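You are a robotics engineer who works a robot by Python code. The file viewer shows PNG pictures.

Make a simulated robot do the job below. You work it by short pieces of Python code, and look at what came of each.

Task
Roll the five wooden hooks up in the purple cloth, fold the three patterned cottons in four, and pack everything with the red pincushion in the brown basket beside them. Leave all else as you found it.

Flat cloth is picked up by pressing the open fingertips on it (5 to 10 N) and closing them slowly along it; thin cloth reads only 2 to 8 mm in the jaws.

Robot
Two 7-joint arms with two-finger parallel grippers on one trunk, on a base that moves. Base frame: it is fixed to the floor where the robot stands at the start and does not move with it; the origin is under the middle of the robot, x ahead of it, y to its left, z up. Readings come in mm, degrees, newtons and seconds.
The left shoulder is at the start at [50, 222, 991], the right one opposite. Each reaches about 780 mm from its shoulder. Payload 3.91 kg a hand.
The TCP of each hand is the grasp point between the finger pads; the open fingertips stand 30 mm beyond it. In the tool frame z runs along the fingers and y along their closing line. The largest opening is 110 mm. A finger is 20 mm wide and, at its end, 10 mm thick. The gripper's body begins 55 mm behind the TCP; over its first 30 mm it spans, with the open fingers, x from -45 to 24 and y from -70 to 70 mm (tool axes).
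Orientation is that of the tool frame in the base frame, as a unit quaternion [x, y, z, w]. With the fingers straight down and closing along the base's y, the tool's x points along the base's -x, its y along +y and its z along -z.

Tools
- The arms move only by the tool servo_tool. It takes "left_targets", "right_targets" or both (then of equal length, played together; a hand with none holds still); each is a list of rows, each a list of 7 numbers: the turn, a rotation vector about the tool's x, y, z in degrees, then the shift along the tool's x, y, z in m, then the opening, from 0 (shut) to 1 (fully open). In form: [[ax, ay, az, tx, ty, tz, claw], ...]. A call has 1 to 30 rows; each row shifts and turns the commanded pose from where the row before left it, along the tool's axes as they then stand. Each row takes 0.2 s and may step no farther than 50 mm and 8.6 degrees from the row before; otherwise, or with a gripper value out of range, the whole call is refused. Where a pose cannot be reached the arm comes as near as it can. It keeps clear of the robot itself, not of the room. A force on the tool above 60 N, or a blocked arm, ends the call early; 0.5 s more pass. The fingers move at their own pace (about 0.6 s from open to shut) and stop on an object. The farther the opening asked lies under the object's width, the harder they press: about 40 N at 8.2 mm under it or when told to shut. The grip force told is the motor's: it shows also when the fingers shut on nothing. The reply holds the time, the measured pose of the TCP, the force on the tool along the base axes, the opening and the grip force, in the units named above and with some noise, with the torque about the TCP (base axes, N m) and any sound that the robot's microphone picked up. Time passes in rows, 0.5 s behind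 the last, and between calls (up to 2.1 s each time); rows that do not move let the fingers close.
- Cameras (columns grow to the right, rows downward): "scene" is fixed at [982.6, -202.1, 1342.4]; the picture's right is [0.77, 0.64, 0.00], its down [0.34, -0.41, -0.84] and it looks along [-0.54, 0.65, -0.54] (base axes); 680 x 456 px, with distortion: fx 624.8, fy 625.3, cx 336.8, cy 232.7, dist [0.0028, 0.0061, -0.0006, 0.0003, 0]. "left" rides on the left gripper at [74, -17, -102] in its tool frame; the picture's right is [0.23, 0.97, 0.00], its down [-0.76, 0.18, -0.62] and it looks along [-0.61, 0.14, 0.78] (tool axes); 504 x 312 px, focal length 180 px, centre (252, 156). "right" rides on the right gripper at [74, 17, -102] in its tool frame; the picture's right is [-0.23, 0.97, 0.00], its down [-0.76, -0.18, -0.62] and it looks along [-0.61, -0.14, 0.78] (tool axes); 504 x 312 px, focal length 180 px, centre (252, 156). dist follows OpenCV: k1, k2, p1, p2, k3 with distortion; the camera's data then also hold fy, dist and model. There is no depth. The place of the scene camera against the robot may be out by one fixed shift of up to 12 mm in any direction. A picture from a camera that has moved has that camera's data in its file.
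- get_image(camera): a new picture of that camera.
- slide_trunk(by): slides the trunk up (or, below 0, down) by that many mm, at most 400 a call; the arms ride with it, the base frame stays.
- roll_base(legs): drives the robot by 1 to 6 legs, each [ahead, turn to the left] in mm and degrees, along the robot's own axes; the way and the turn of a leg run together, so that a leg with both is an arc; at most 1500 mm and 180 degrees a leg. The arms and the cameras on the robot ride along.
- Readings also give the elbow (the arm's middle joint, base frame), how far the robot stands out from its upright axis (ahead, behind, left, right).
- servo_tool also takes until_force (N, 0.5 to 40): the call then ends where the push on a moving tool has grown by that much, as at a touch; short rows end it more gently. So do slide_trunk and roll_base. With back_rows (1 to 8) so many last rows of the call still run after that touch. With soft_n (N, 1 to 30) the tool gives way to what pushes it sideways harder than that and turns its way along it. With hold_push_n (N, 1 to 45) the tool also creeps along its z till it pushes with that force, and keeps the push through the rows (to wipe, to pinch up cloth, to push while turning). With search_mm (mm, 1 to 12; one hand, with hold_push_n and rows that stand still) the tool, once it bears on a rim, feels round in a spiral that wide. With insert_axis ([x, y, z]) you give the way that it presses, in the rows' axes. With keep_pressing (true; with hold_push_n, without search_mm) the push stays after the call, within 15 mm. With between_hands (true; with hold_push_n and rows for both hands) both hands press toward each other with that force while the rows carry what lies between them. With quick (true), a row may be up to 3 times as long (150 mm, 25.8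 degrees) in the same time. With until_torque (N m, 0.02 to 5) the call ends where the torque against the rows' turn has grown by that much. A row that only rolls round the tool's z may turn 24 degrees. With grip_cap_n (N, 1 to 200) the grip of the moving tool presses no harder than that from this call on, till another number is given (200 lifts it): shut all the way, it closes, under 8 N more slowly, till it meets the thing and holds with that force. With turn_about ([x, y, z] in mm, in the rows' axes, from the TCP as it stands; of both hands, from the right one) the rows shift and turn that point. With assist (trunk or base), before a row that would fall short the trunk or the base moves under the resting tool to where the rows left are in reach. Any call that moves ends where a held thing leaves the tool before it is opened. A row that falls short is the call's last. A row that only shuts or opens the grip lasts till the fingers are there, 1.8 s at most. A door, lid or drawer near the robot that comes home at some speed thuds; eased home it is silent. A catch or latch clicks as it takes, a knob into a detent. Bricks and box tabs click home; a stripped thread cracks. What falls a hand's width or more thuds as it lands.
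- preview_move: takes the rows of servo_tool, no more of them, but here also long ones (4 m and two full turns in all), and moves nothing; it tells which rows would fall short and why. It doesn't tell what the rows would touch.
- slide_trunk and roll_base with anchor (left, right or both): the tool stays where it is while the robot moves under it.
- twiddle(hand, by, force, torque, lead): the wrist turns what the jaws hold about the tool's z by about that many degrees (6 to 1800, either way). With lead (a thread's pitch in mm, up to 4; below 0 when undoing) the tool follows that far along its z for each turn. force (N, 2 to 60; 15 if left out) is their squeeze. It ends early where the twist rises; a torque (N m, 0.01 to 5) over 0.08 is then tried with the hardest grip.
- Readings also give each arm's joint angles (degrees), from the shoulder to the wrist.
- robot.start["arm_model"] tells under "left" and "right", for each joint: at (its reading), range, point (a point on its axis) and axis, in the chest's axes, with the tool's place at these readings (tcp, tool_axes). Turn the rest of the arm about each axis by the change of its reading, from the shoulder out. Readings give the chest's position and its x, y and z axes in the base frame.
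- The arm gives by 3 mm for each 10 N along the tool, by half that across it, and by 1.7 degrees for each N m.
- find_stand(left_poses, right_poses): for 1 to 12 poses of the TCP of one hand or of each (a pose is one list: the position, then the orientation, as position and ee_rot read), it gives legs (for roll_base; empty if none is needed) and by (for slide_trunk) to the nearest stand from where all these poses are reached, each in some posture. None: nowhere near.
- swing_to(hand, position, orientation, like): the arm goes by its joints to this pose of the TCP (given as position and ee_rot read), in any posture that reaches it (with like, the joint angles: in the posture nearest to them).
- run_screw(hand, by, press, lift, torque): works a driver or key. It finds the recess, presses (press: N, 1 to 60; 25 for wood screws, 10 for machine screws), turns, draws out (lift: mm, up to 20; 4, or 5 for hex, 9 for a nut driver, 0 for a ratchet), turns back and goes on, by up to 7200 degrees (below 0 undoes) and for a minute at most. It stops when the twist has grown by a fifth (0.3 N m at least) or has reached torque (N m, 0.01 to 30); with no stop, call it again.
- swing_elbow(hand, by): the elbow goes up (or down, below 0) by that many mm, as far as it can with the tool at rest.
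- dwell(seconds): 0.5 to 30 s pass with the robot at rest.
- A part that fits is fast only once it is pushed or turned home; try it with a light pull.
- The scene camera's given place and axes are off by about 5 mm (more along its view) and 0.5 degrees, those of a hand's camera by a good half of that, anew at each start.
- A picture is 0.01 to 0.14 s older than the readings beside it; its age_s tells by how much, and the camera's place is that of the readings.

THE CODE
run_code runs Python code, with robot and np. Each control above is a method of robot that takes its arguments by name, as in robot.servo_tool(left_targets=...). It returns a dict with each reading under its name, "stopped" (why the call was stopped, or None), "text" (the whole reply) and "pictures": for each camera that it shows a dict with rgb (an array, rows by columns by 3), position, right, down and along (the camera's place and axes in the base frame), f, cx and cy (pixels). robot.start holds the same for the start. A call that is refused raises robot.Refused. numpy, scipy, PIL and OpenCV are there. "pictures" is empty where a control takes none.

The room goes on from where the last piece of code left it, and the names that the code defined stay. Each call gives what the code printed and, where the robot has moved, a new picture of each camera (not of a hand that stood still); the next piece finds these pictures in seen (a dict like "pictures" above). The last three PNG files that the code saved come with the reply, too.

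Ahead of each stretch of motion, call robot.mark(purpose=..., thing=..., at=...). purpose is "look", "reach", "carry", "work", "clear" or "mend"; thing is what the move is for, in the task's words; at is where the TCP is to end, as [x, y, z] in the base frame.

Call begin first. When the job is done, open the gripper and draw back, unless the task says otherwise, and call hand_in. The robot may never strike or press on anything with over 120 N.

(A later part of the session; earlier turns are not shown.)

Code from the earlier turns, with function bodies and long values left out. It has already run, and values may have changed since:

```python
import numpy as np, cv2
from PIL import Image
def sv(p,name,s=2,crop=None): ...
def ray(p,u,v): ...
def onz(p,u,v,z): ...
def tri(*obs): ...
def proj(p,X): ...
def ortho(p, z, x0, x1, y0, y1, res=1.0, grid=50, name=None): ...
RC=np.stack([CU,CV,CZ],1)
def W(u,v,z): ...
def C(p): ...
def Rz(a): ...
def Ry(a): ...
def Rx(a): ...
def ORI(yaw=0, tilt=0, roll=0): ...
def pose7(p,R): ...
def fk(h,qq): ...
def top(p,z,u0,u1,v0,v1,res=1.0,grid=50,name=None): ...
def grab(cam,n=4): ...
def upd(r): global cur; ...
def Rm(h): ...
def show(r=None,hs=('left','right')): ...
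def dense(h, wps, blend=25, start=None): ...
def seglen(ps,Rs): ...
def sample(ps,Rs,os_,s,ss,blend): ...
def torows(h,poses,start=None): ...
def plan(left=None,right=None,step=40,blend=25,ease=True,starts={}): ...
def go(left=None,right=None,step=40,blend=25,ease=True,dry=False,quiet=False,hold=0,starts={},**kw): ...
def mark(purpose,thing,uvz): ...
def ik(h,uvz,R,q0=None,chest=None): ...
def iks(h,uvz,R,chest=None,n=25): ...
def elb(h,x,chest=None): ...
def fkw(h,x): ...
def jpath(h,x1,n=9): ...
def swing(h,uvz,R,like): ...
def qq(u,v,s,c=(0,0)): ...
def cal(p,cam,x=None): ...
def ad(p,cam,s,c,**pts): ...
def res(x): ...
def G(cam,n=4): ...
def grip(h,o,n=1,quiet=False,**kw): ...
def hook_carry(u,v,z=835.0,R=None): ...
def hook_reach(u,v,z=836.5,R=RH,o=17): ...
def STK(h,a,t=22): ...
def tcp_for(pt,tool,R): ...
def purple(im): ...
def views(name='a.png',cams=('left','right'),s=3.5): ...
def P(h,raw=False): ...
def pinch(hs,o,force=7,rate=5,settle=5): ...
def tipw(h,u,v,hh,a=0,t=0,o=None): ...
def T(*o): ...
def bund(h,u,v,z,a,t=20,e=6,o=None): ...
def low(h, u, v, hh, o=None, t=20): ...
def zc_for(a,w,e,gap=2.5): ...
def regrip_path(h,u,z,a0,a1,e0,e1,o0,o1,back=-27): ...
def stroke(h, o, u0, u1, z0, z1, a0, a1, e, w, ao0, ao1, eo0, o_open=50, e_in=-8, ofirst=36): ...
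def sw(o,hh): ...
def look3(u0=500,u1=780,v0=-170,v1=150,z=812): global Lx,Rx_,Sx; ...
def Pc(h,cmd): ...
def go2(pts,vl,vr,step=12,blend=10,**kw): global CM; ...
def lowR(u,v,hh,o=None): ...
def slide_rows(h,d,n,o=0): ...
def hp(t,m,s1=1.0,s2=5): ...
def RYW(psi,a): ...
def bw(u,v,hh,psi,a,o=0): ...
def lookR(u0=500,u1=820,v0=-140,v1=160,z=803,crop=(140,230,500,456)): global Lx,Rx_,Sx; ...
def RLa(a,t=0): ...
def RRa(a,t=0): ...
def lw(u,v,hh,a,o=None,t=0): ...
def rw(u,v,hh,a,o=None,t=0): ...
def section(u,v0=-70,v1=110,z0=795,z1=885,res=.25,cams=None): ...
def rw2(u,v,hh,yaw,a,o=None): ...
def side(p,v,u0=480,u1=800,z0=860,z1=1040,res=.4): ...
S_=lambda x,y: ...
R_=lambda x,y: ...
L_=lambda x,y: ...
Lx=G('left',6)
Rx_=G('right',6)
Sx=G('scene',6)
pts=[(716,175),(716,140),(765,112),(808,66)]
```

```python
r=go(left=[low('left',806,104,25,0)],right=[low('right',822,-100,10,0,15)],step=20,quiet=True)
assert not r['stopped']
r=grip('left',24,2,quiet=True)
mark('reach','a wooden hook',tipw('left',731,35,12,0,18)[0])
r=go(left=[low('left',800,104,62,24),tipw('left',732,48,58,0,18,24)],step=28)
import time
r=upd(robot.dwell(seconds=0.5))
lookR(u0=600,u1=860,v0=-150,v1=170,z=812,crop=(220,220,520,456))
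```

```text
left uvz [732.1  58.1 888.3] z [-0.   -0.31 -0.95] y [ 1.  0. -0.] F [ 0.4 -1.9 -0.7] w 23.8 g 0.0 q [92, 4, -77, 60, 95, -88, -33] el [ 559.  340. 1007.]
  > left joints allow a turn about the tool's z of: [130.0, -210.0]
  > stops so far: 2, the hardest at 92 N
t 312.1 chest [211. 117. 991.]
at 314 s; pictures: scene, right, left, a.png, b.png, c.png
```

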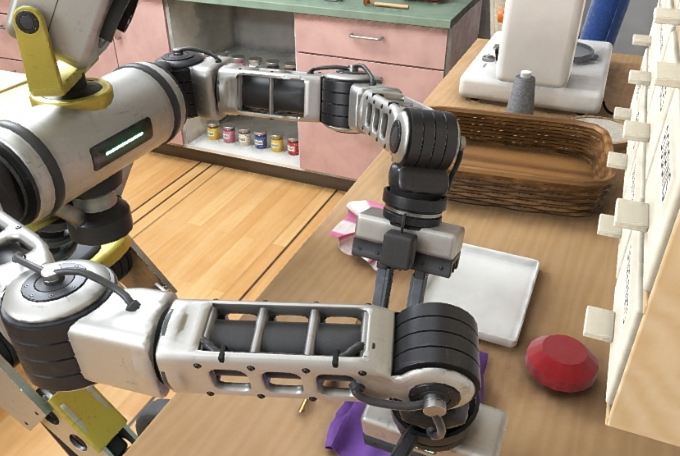

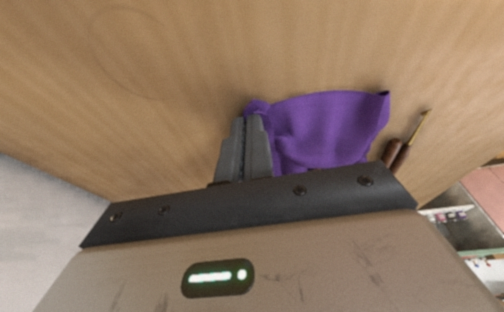

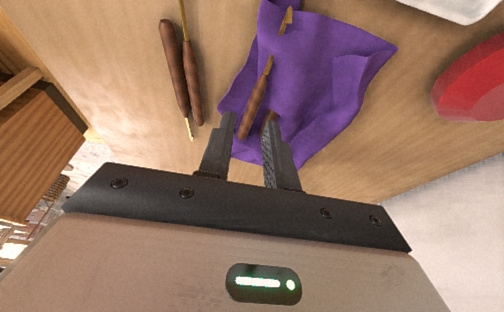

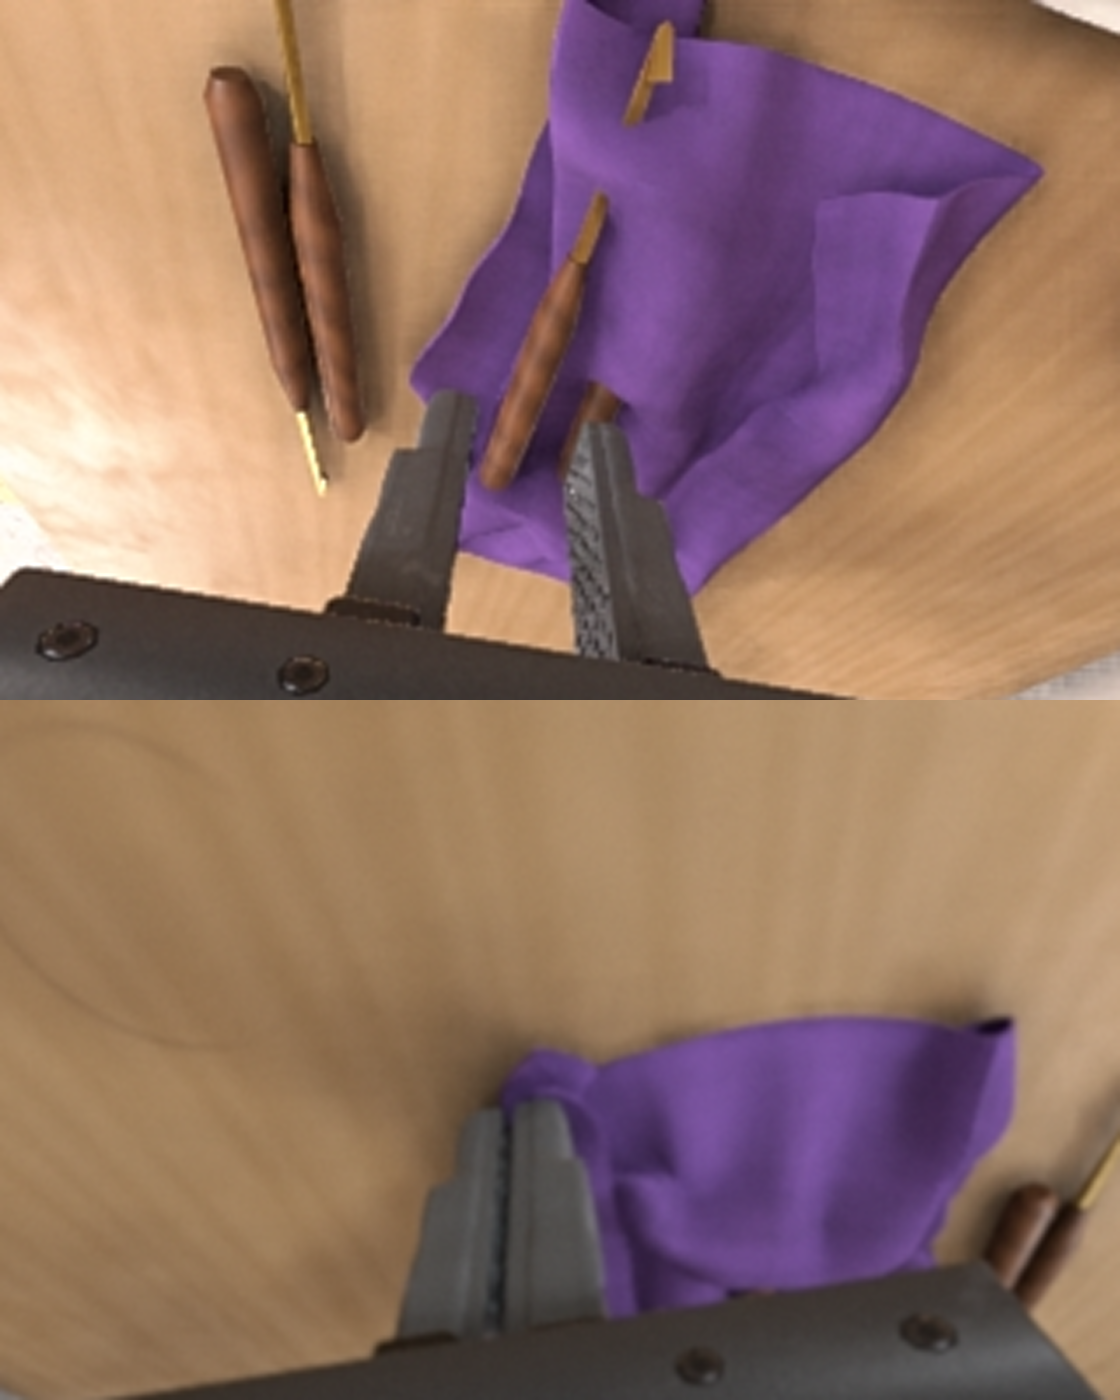

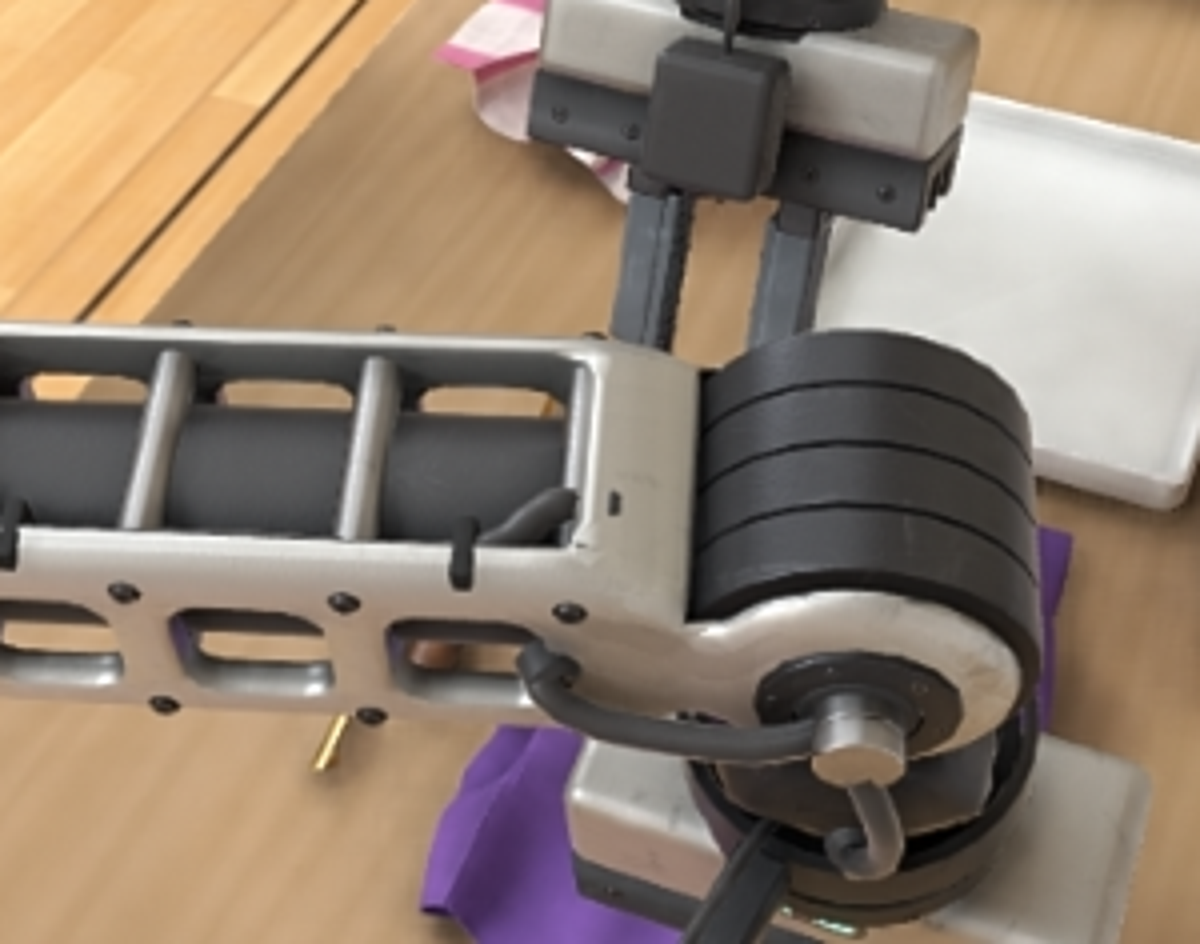

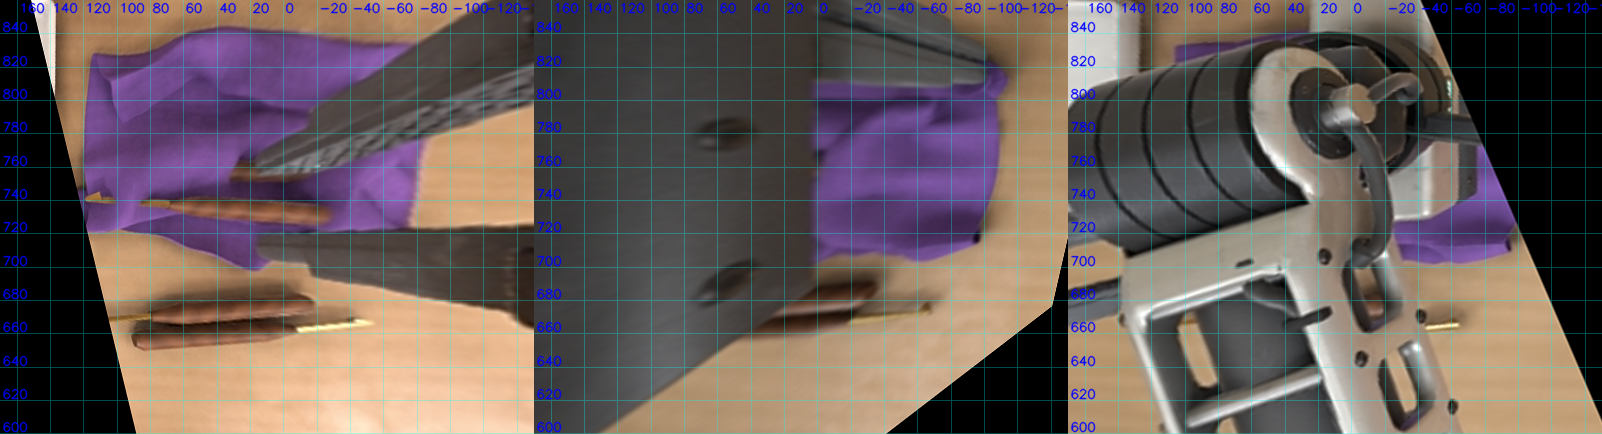

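```python
show()
lookR(600,900,-160,180,803)
```

```text
left uvz [732.1  58.2 888. ] z [-0.   -0.31 -0.95] y [ 1.  0. -0.] F [ 0.4 -1.8 -0.9] w 23.8 g 0.1 q [92, 4, -77, 60, 95, -88, -33] el [ 559.  340. 1007.]
right uvz [821.9 -98.3 842.5] z [ 0.    0.26 -0.97] y [-1. -0. -0.] F [ 0.5  0.3 -3. ] w 1.7 g 28.4 q [93, 24, -89, 40, 105, -90, -74] el [ 540. -208. 1007.]
  > stops so far: 2, the hardest at 92 N
t 312.6 chest [211. 117. 991.]
at 317 s; pictures: a.png, b.png, c.png
```

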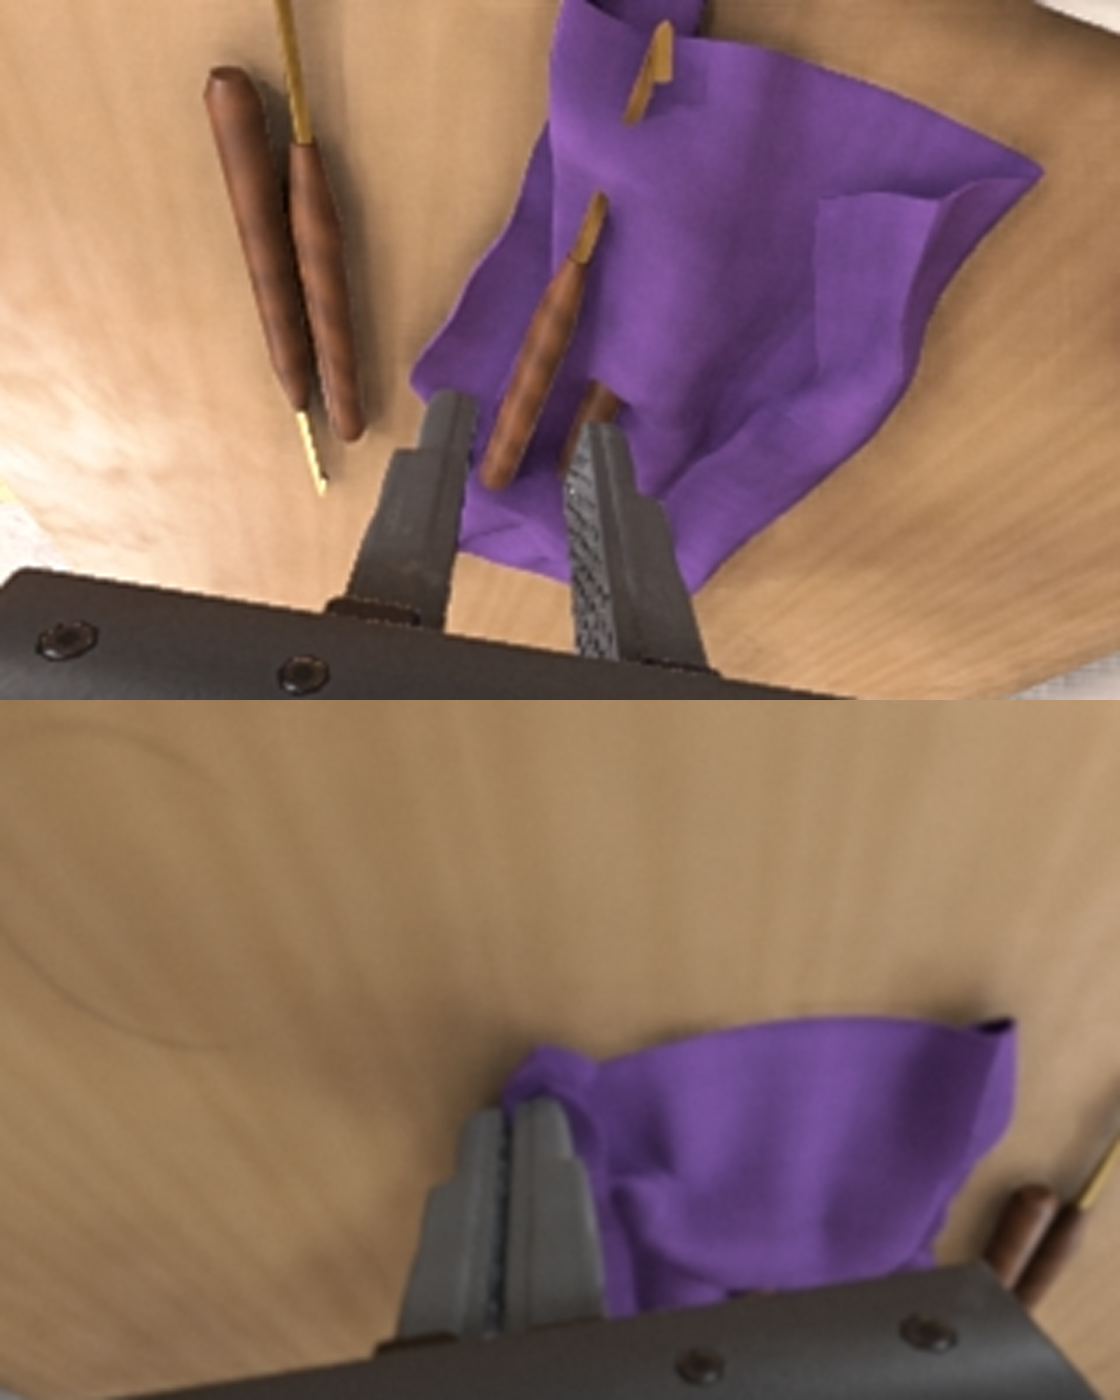

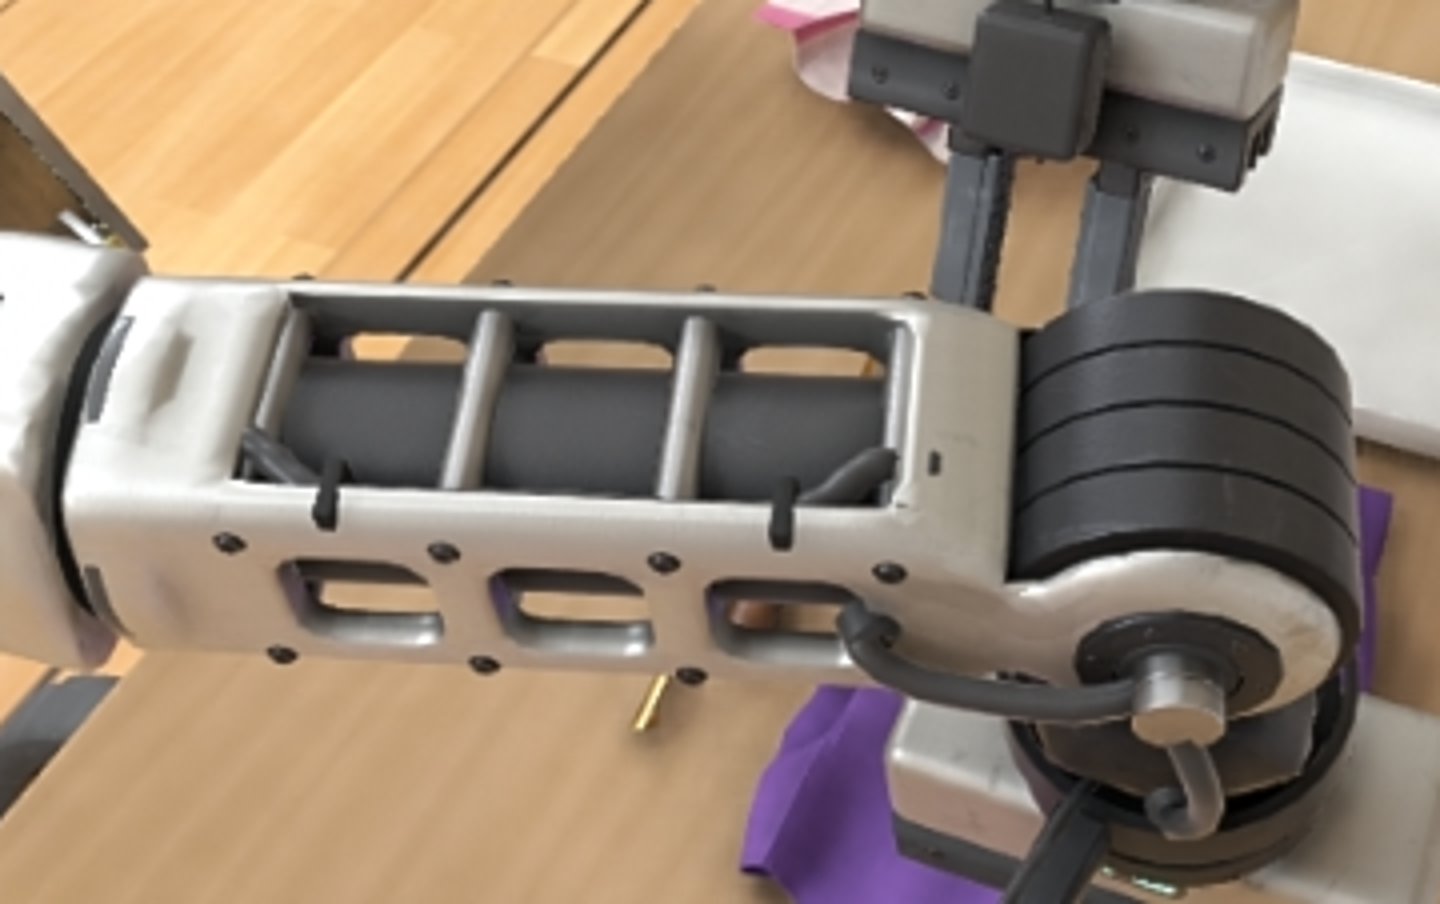

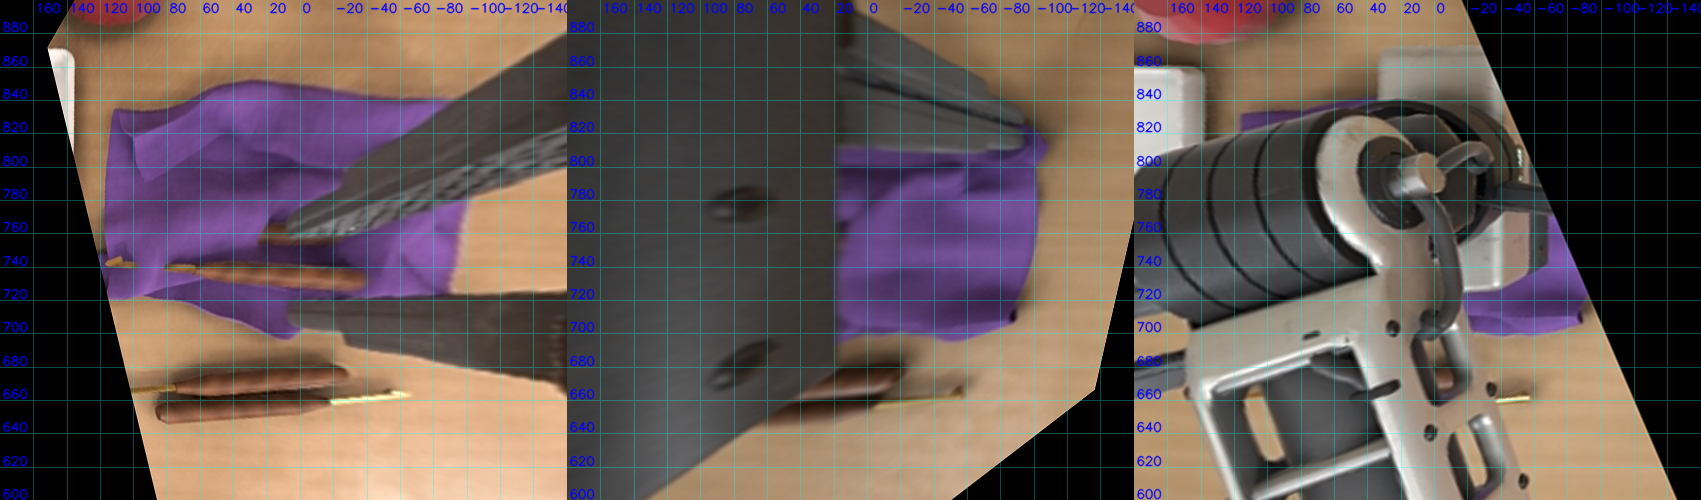

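```python
Image.fromarray(np.hstack([top(Lx,807,620,800,-90,140,0.3,10),top(Lx,816,620,800,-90,140,0.3,10)])).save('a.png')
sv(Lx,'b.png',6,(130,0,350,180))
```

```text
at 317 s; pictures: a.png, b.png
```

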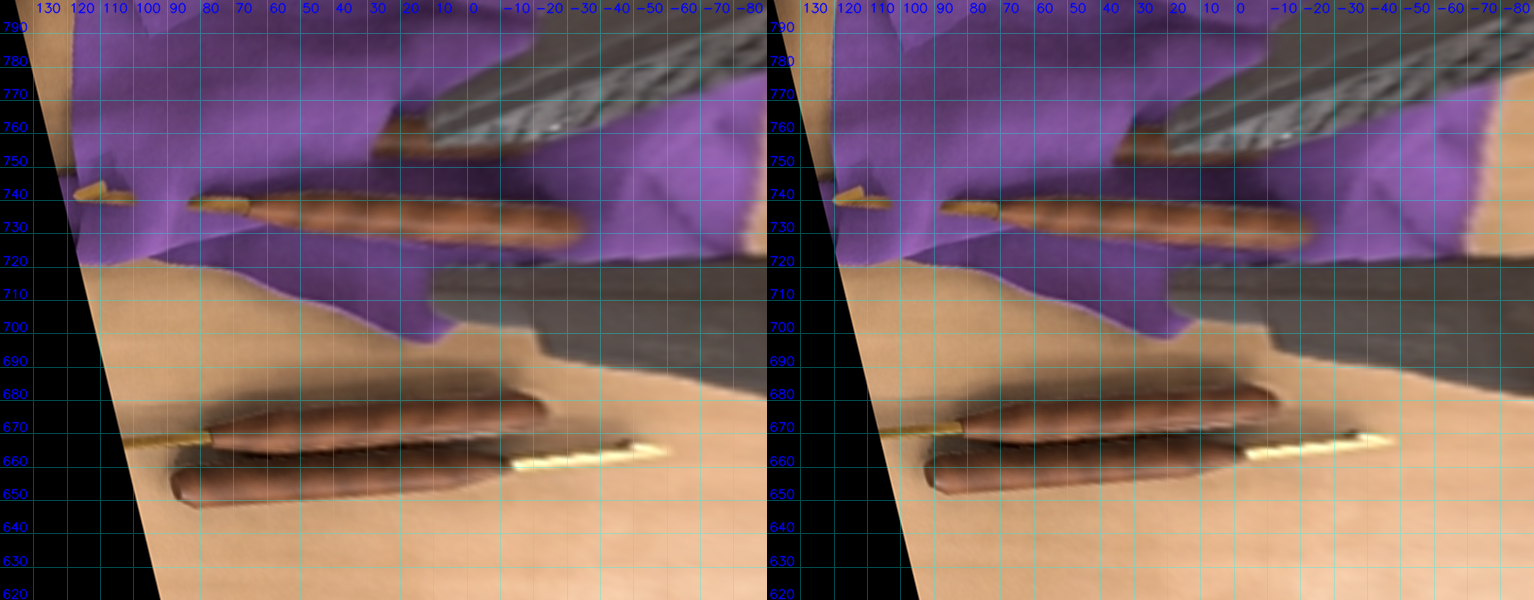

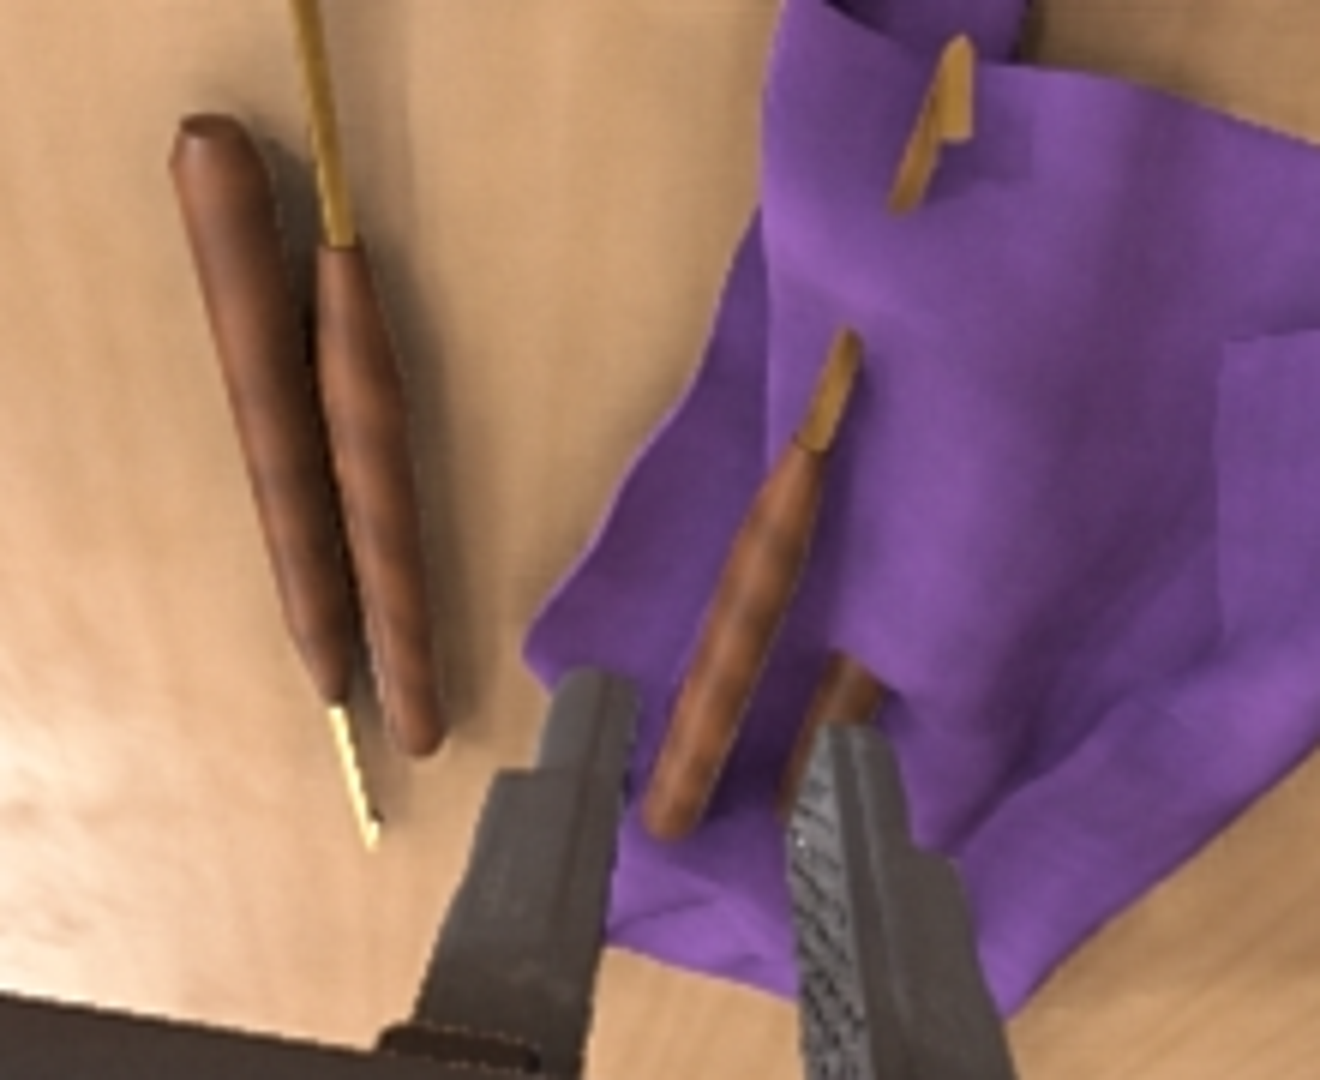

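```python
def yw(h,u,v,hh,psi=0,o=None,t=18,a=0):
    R=RC@Rz(psi)@RC.T@STK(h,a,t);return (tcp_for((u,v,801+hh),(0,0,30),R),R,o)
w=yw('left',732.5,16,9,-2,22)
mark('mend','wooden hook',w[0])
go(left=[yw('left',732.5,19,30,-2,22)],step=25,quiet=True)
go(left=[w],step=8,until_force=6)
grip('left',0,n=4,grip_cap_n=15)
Lx=G('left');sv(Lx,'a.png',5,(120,0,380,200))
```

```text
left uvz [733.9  25.3 838.2] z [-0.02 -0.32 -0.95] y [ 1.   -0.04 -0.  ] F [ 0.  -2.   0.4] w 23.8 g 0.1 q [88, -2, -80, 54, 94, -82, -37] el [559. 310. 986.]
  > left joints allow a turn about the tool's z of: [130.0, -210.0]
  > stops so far: 2, the hardest at 92 N
t 319.3 chest [211. 117. 992.]
left uvz [733.8  25.5 838.4] z [-0.02 -0.32 -0.95] y [ 1.   -0.04 -0.  ] F [ 0.3 -2.   0.8] w 12.3 g 12.9 q [88, -1, -80, 55, 94, -82, -37] el [559. 311. 985.]
  > left joints allow a turn about the tool's z of: [130.0, -210.0]
  > stops so far: 2, the hardest at 92 N
t 321.1 chest [211. 117. 992.]
at 321 s; pictures: scene, left, a.png
```

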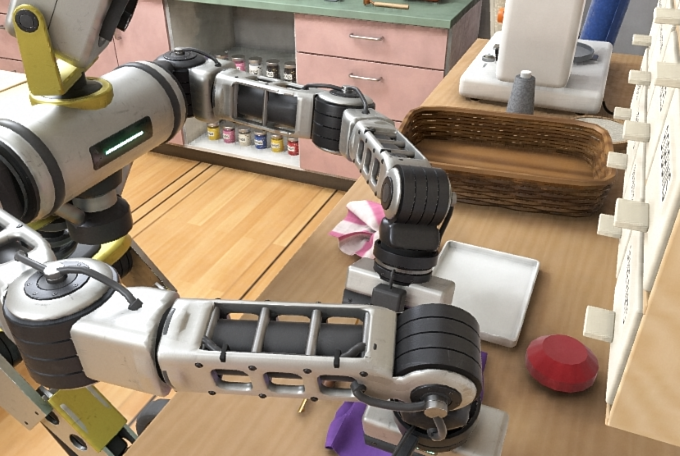

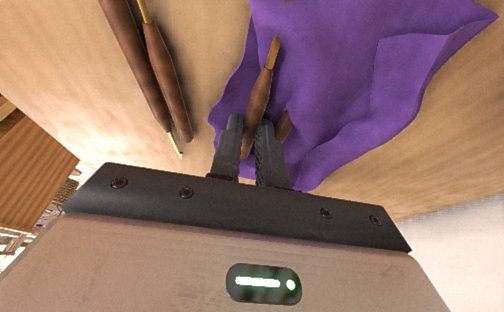

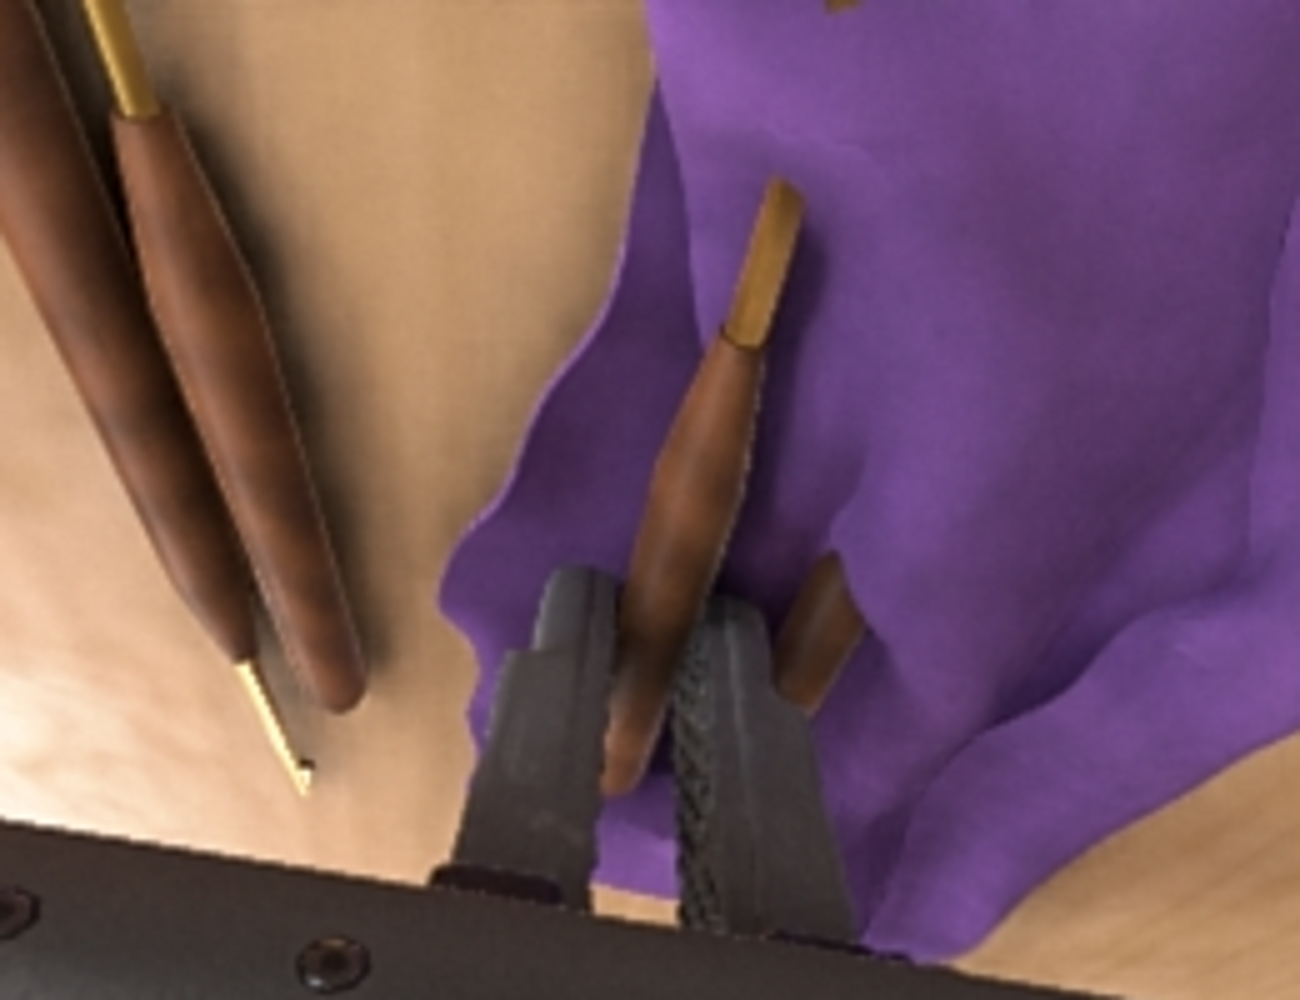

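```python
w=yw('left',728,16,42,-1,0)
mark('mend','wooden hook',w[0])
go(left=[w],step=12)
Lx=G('left');sv(Lx,'a.png',4,(110,0,420,200))
```

```text
left uvz [728.1  25.  871.3] z [-0.   -0.31 -0.95] y [ 1.   -0.02  0.  ] F [-0.3 -1.8 -0.6] w 12.3 g 13.1 q [91, -1, -78, 56, 94, -85, -33] el [ 558.  311. 1002.]
  > left joints allow a turn about the tool's z of: [130.0, -200.0]
  > stops so far: 2, the hardest at 92 N
t 322.5 chest [211. 117. 992.]
at 323 s; pictures: scene, left, a.png
```

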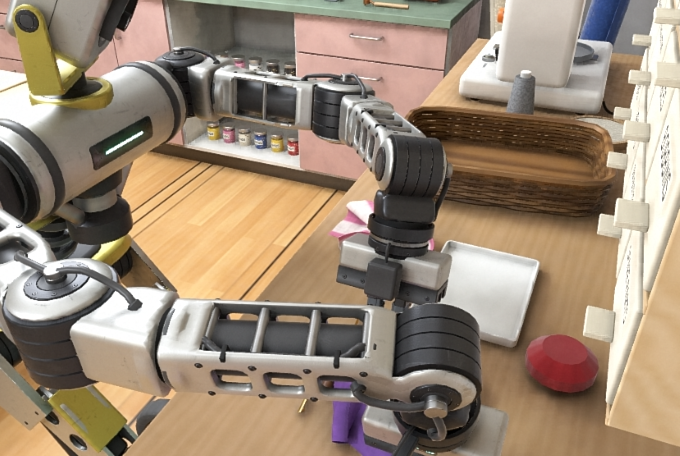

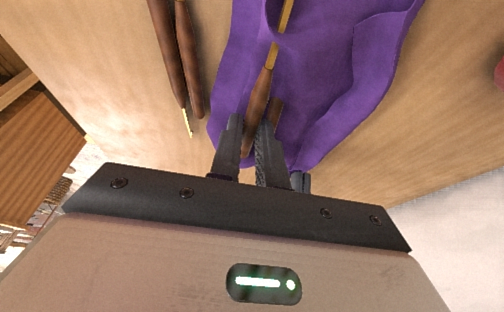

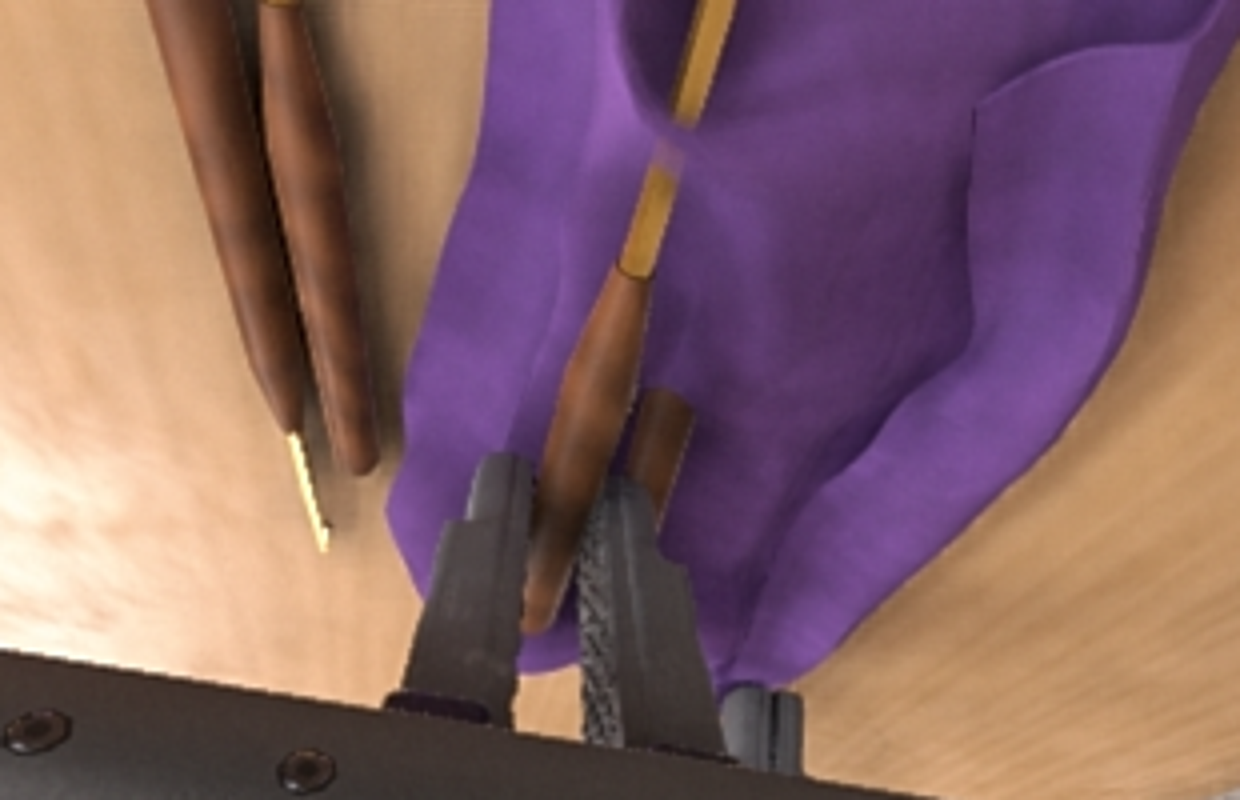

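```python
w=yw('left',690,-25,26,1,0)
mark('mend','wooden hook',w[0])
go(left=[yw('left',715,-8,28,0,0),w],step=12)
Lx=G('left');sv(Lx,'a.png',4,(110,0,420,200));Rx_=G('right');sv(Rx_,'b.png',3)
```

```text
left uvz [689.6 -16.4 856.1] z [ 0.01 -0.31 -0.95] y [1.   0.02 0.  ] F [ 0.1 -1.5 -1.1] w 12.3 g 13.2 q [90, -4, -81, 62, 93, -82, -22] el [556. 296. 997.]
  > left joints allow a turn about the tool's z of: [150.0, -190.0]
  > stops so far: 2, the hardest at 92 N
t 325.1 chest [211. 117. 992.]
at 325 s; pictures: scene, left, a.png, b.png
```

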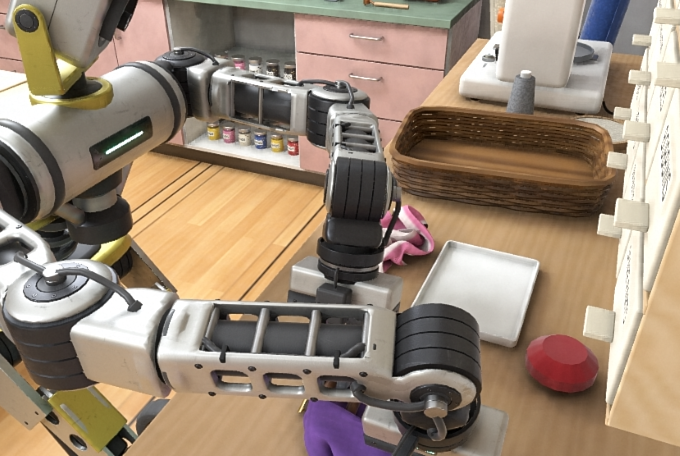

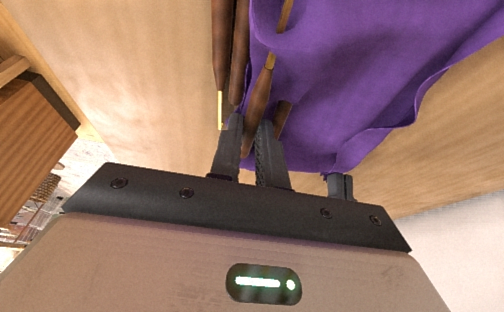

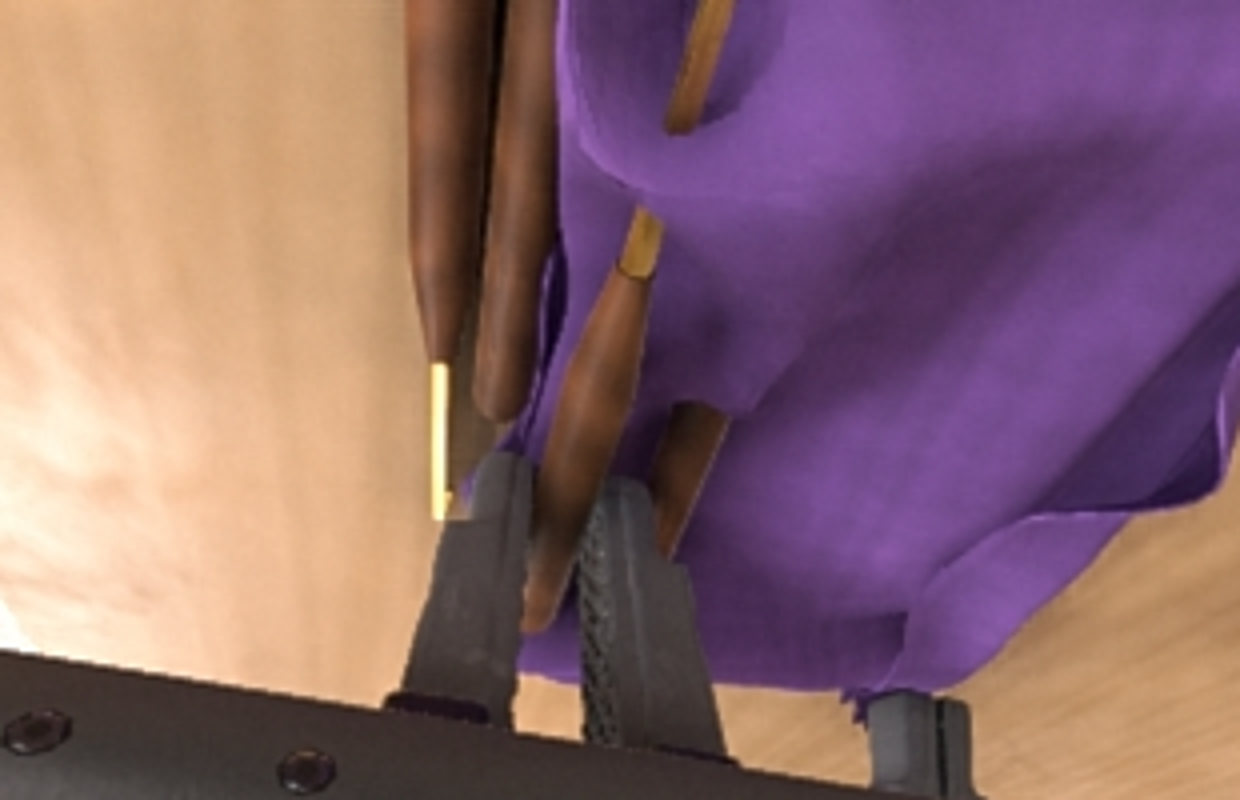

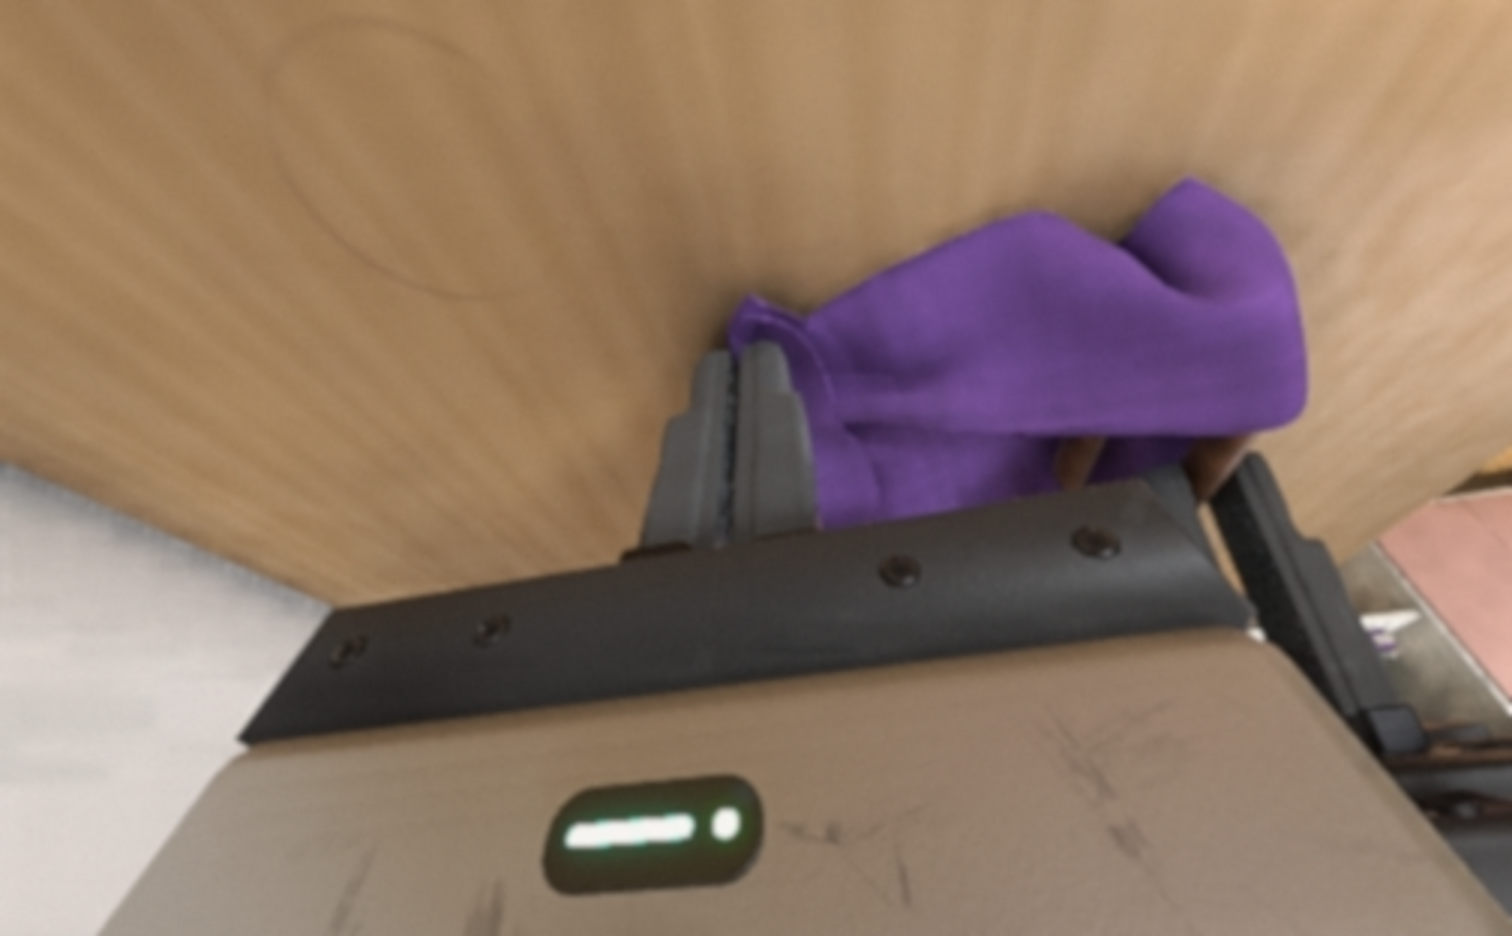

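```python
w=yw('left',645,25,75,-35,0)
print(ik('left',w[0],w[1]))
mark('mend','wooden hook',w[0])
go(left=[yw('left',675,-5,55,-12,0),w],step=14,grip_cap_n=30)
Lx=G('left');sv(Lx,'a.png',3);Rx_=G('right');sv(Rx_,'b.png',3);show()
```

```text
(array([ 92.,   2., -74.,  70., 102., -95., -55.]), 0.0)
left uvz [651.1  33.7 904. ] z [-0.18 -0.25 -0.95] y [ 0.82 -0.57 -0.  ] F [-1.  -2.1  1. ] w 12.0 g 28.3 q [92, 2, -74, 70, 101, -96, -55] el [ 559.  330. 1007.]
  > left joints allow a turn about the tool's z of: [110.0, -250.0]
  > stops so far: 2, the hardest at 92 N
t 328.7 chest [211. 117. 992.]
left uvz [651.1  33.7 904. ] z [-0.18 -0.25 -0.95] y [ 0.82 -0.57 -0.  ] F [-1.  -2.1  1. ] w 12.0 g 28.3 q [92, 2, -74, 70, 101, -96, -55] el [ 559.  330. 1007.]
right uvz [822.3 -98.1 842.6] z [-0.    0.26 -0.97] y [-1. -0.  0.] F [-2.4 -0.6  0.1] w 1.7 g 28.0 q [93, 23, -88, 39, 104, -90, -74] el [ 541. -206. 1007.]
  > left joints allow a turn about the tool's z of: [110.0, -250.0]
  > stops so far: 2, the hardest at 92 N
t 328.7 chest [211. 117. 992.]
at 330 s; pictures: scene, left, a.png, b.png
```

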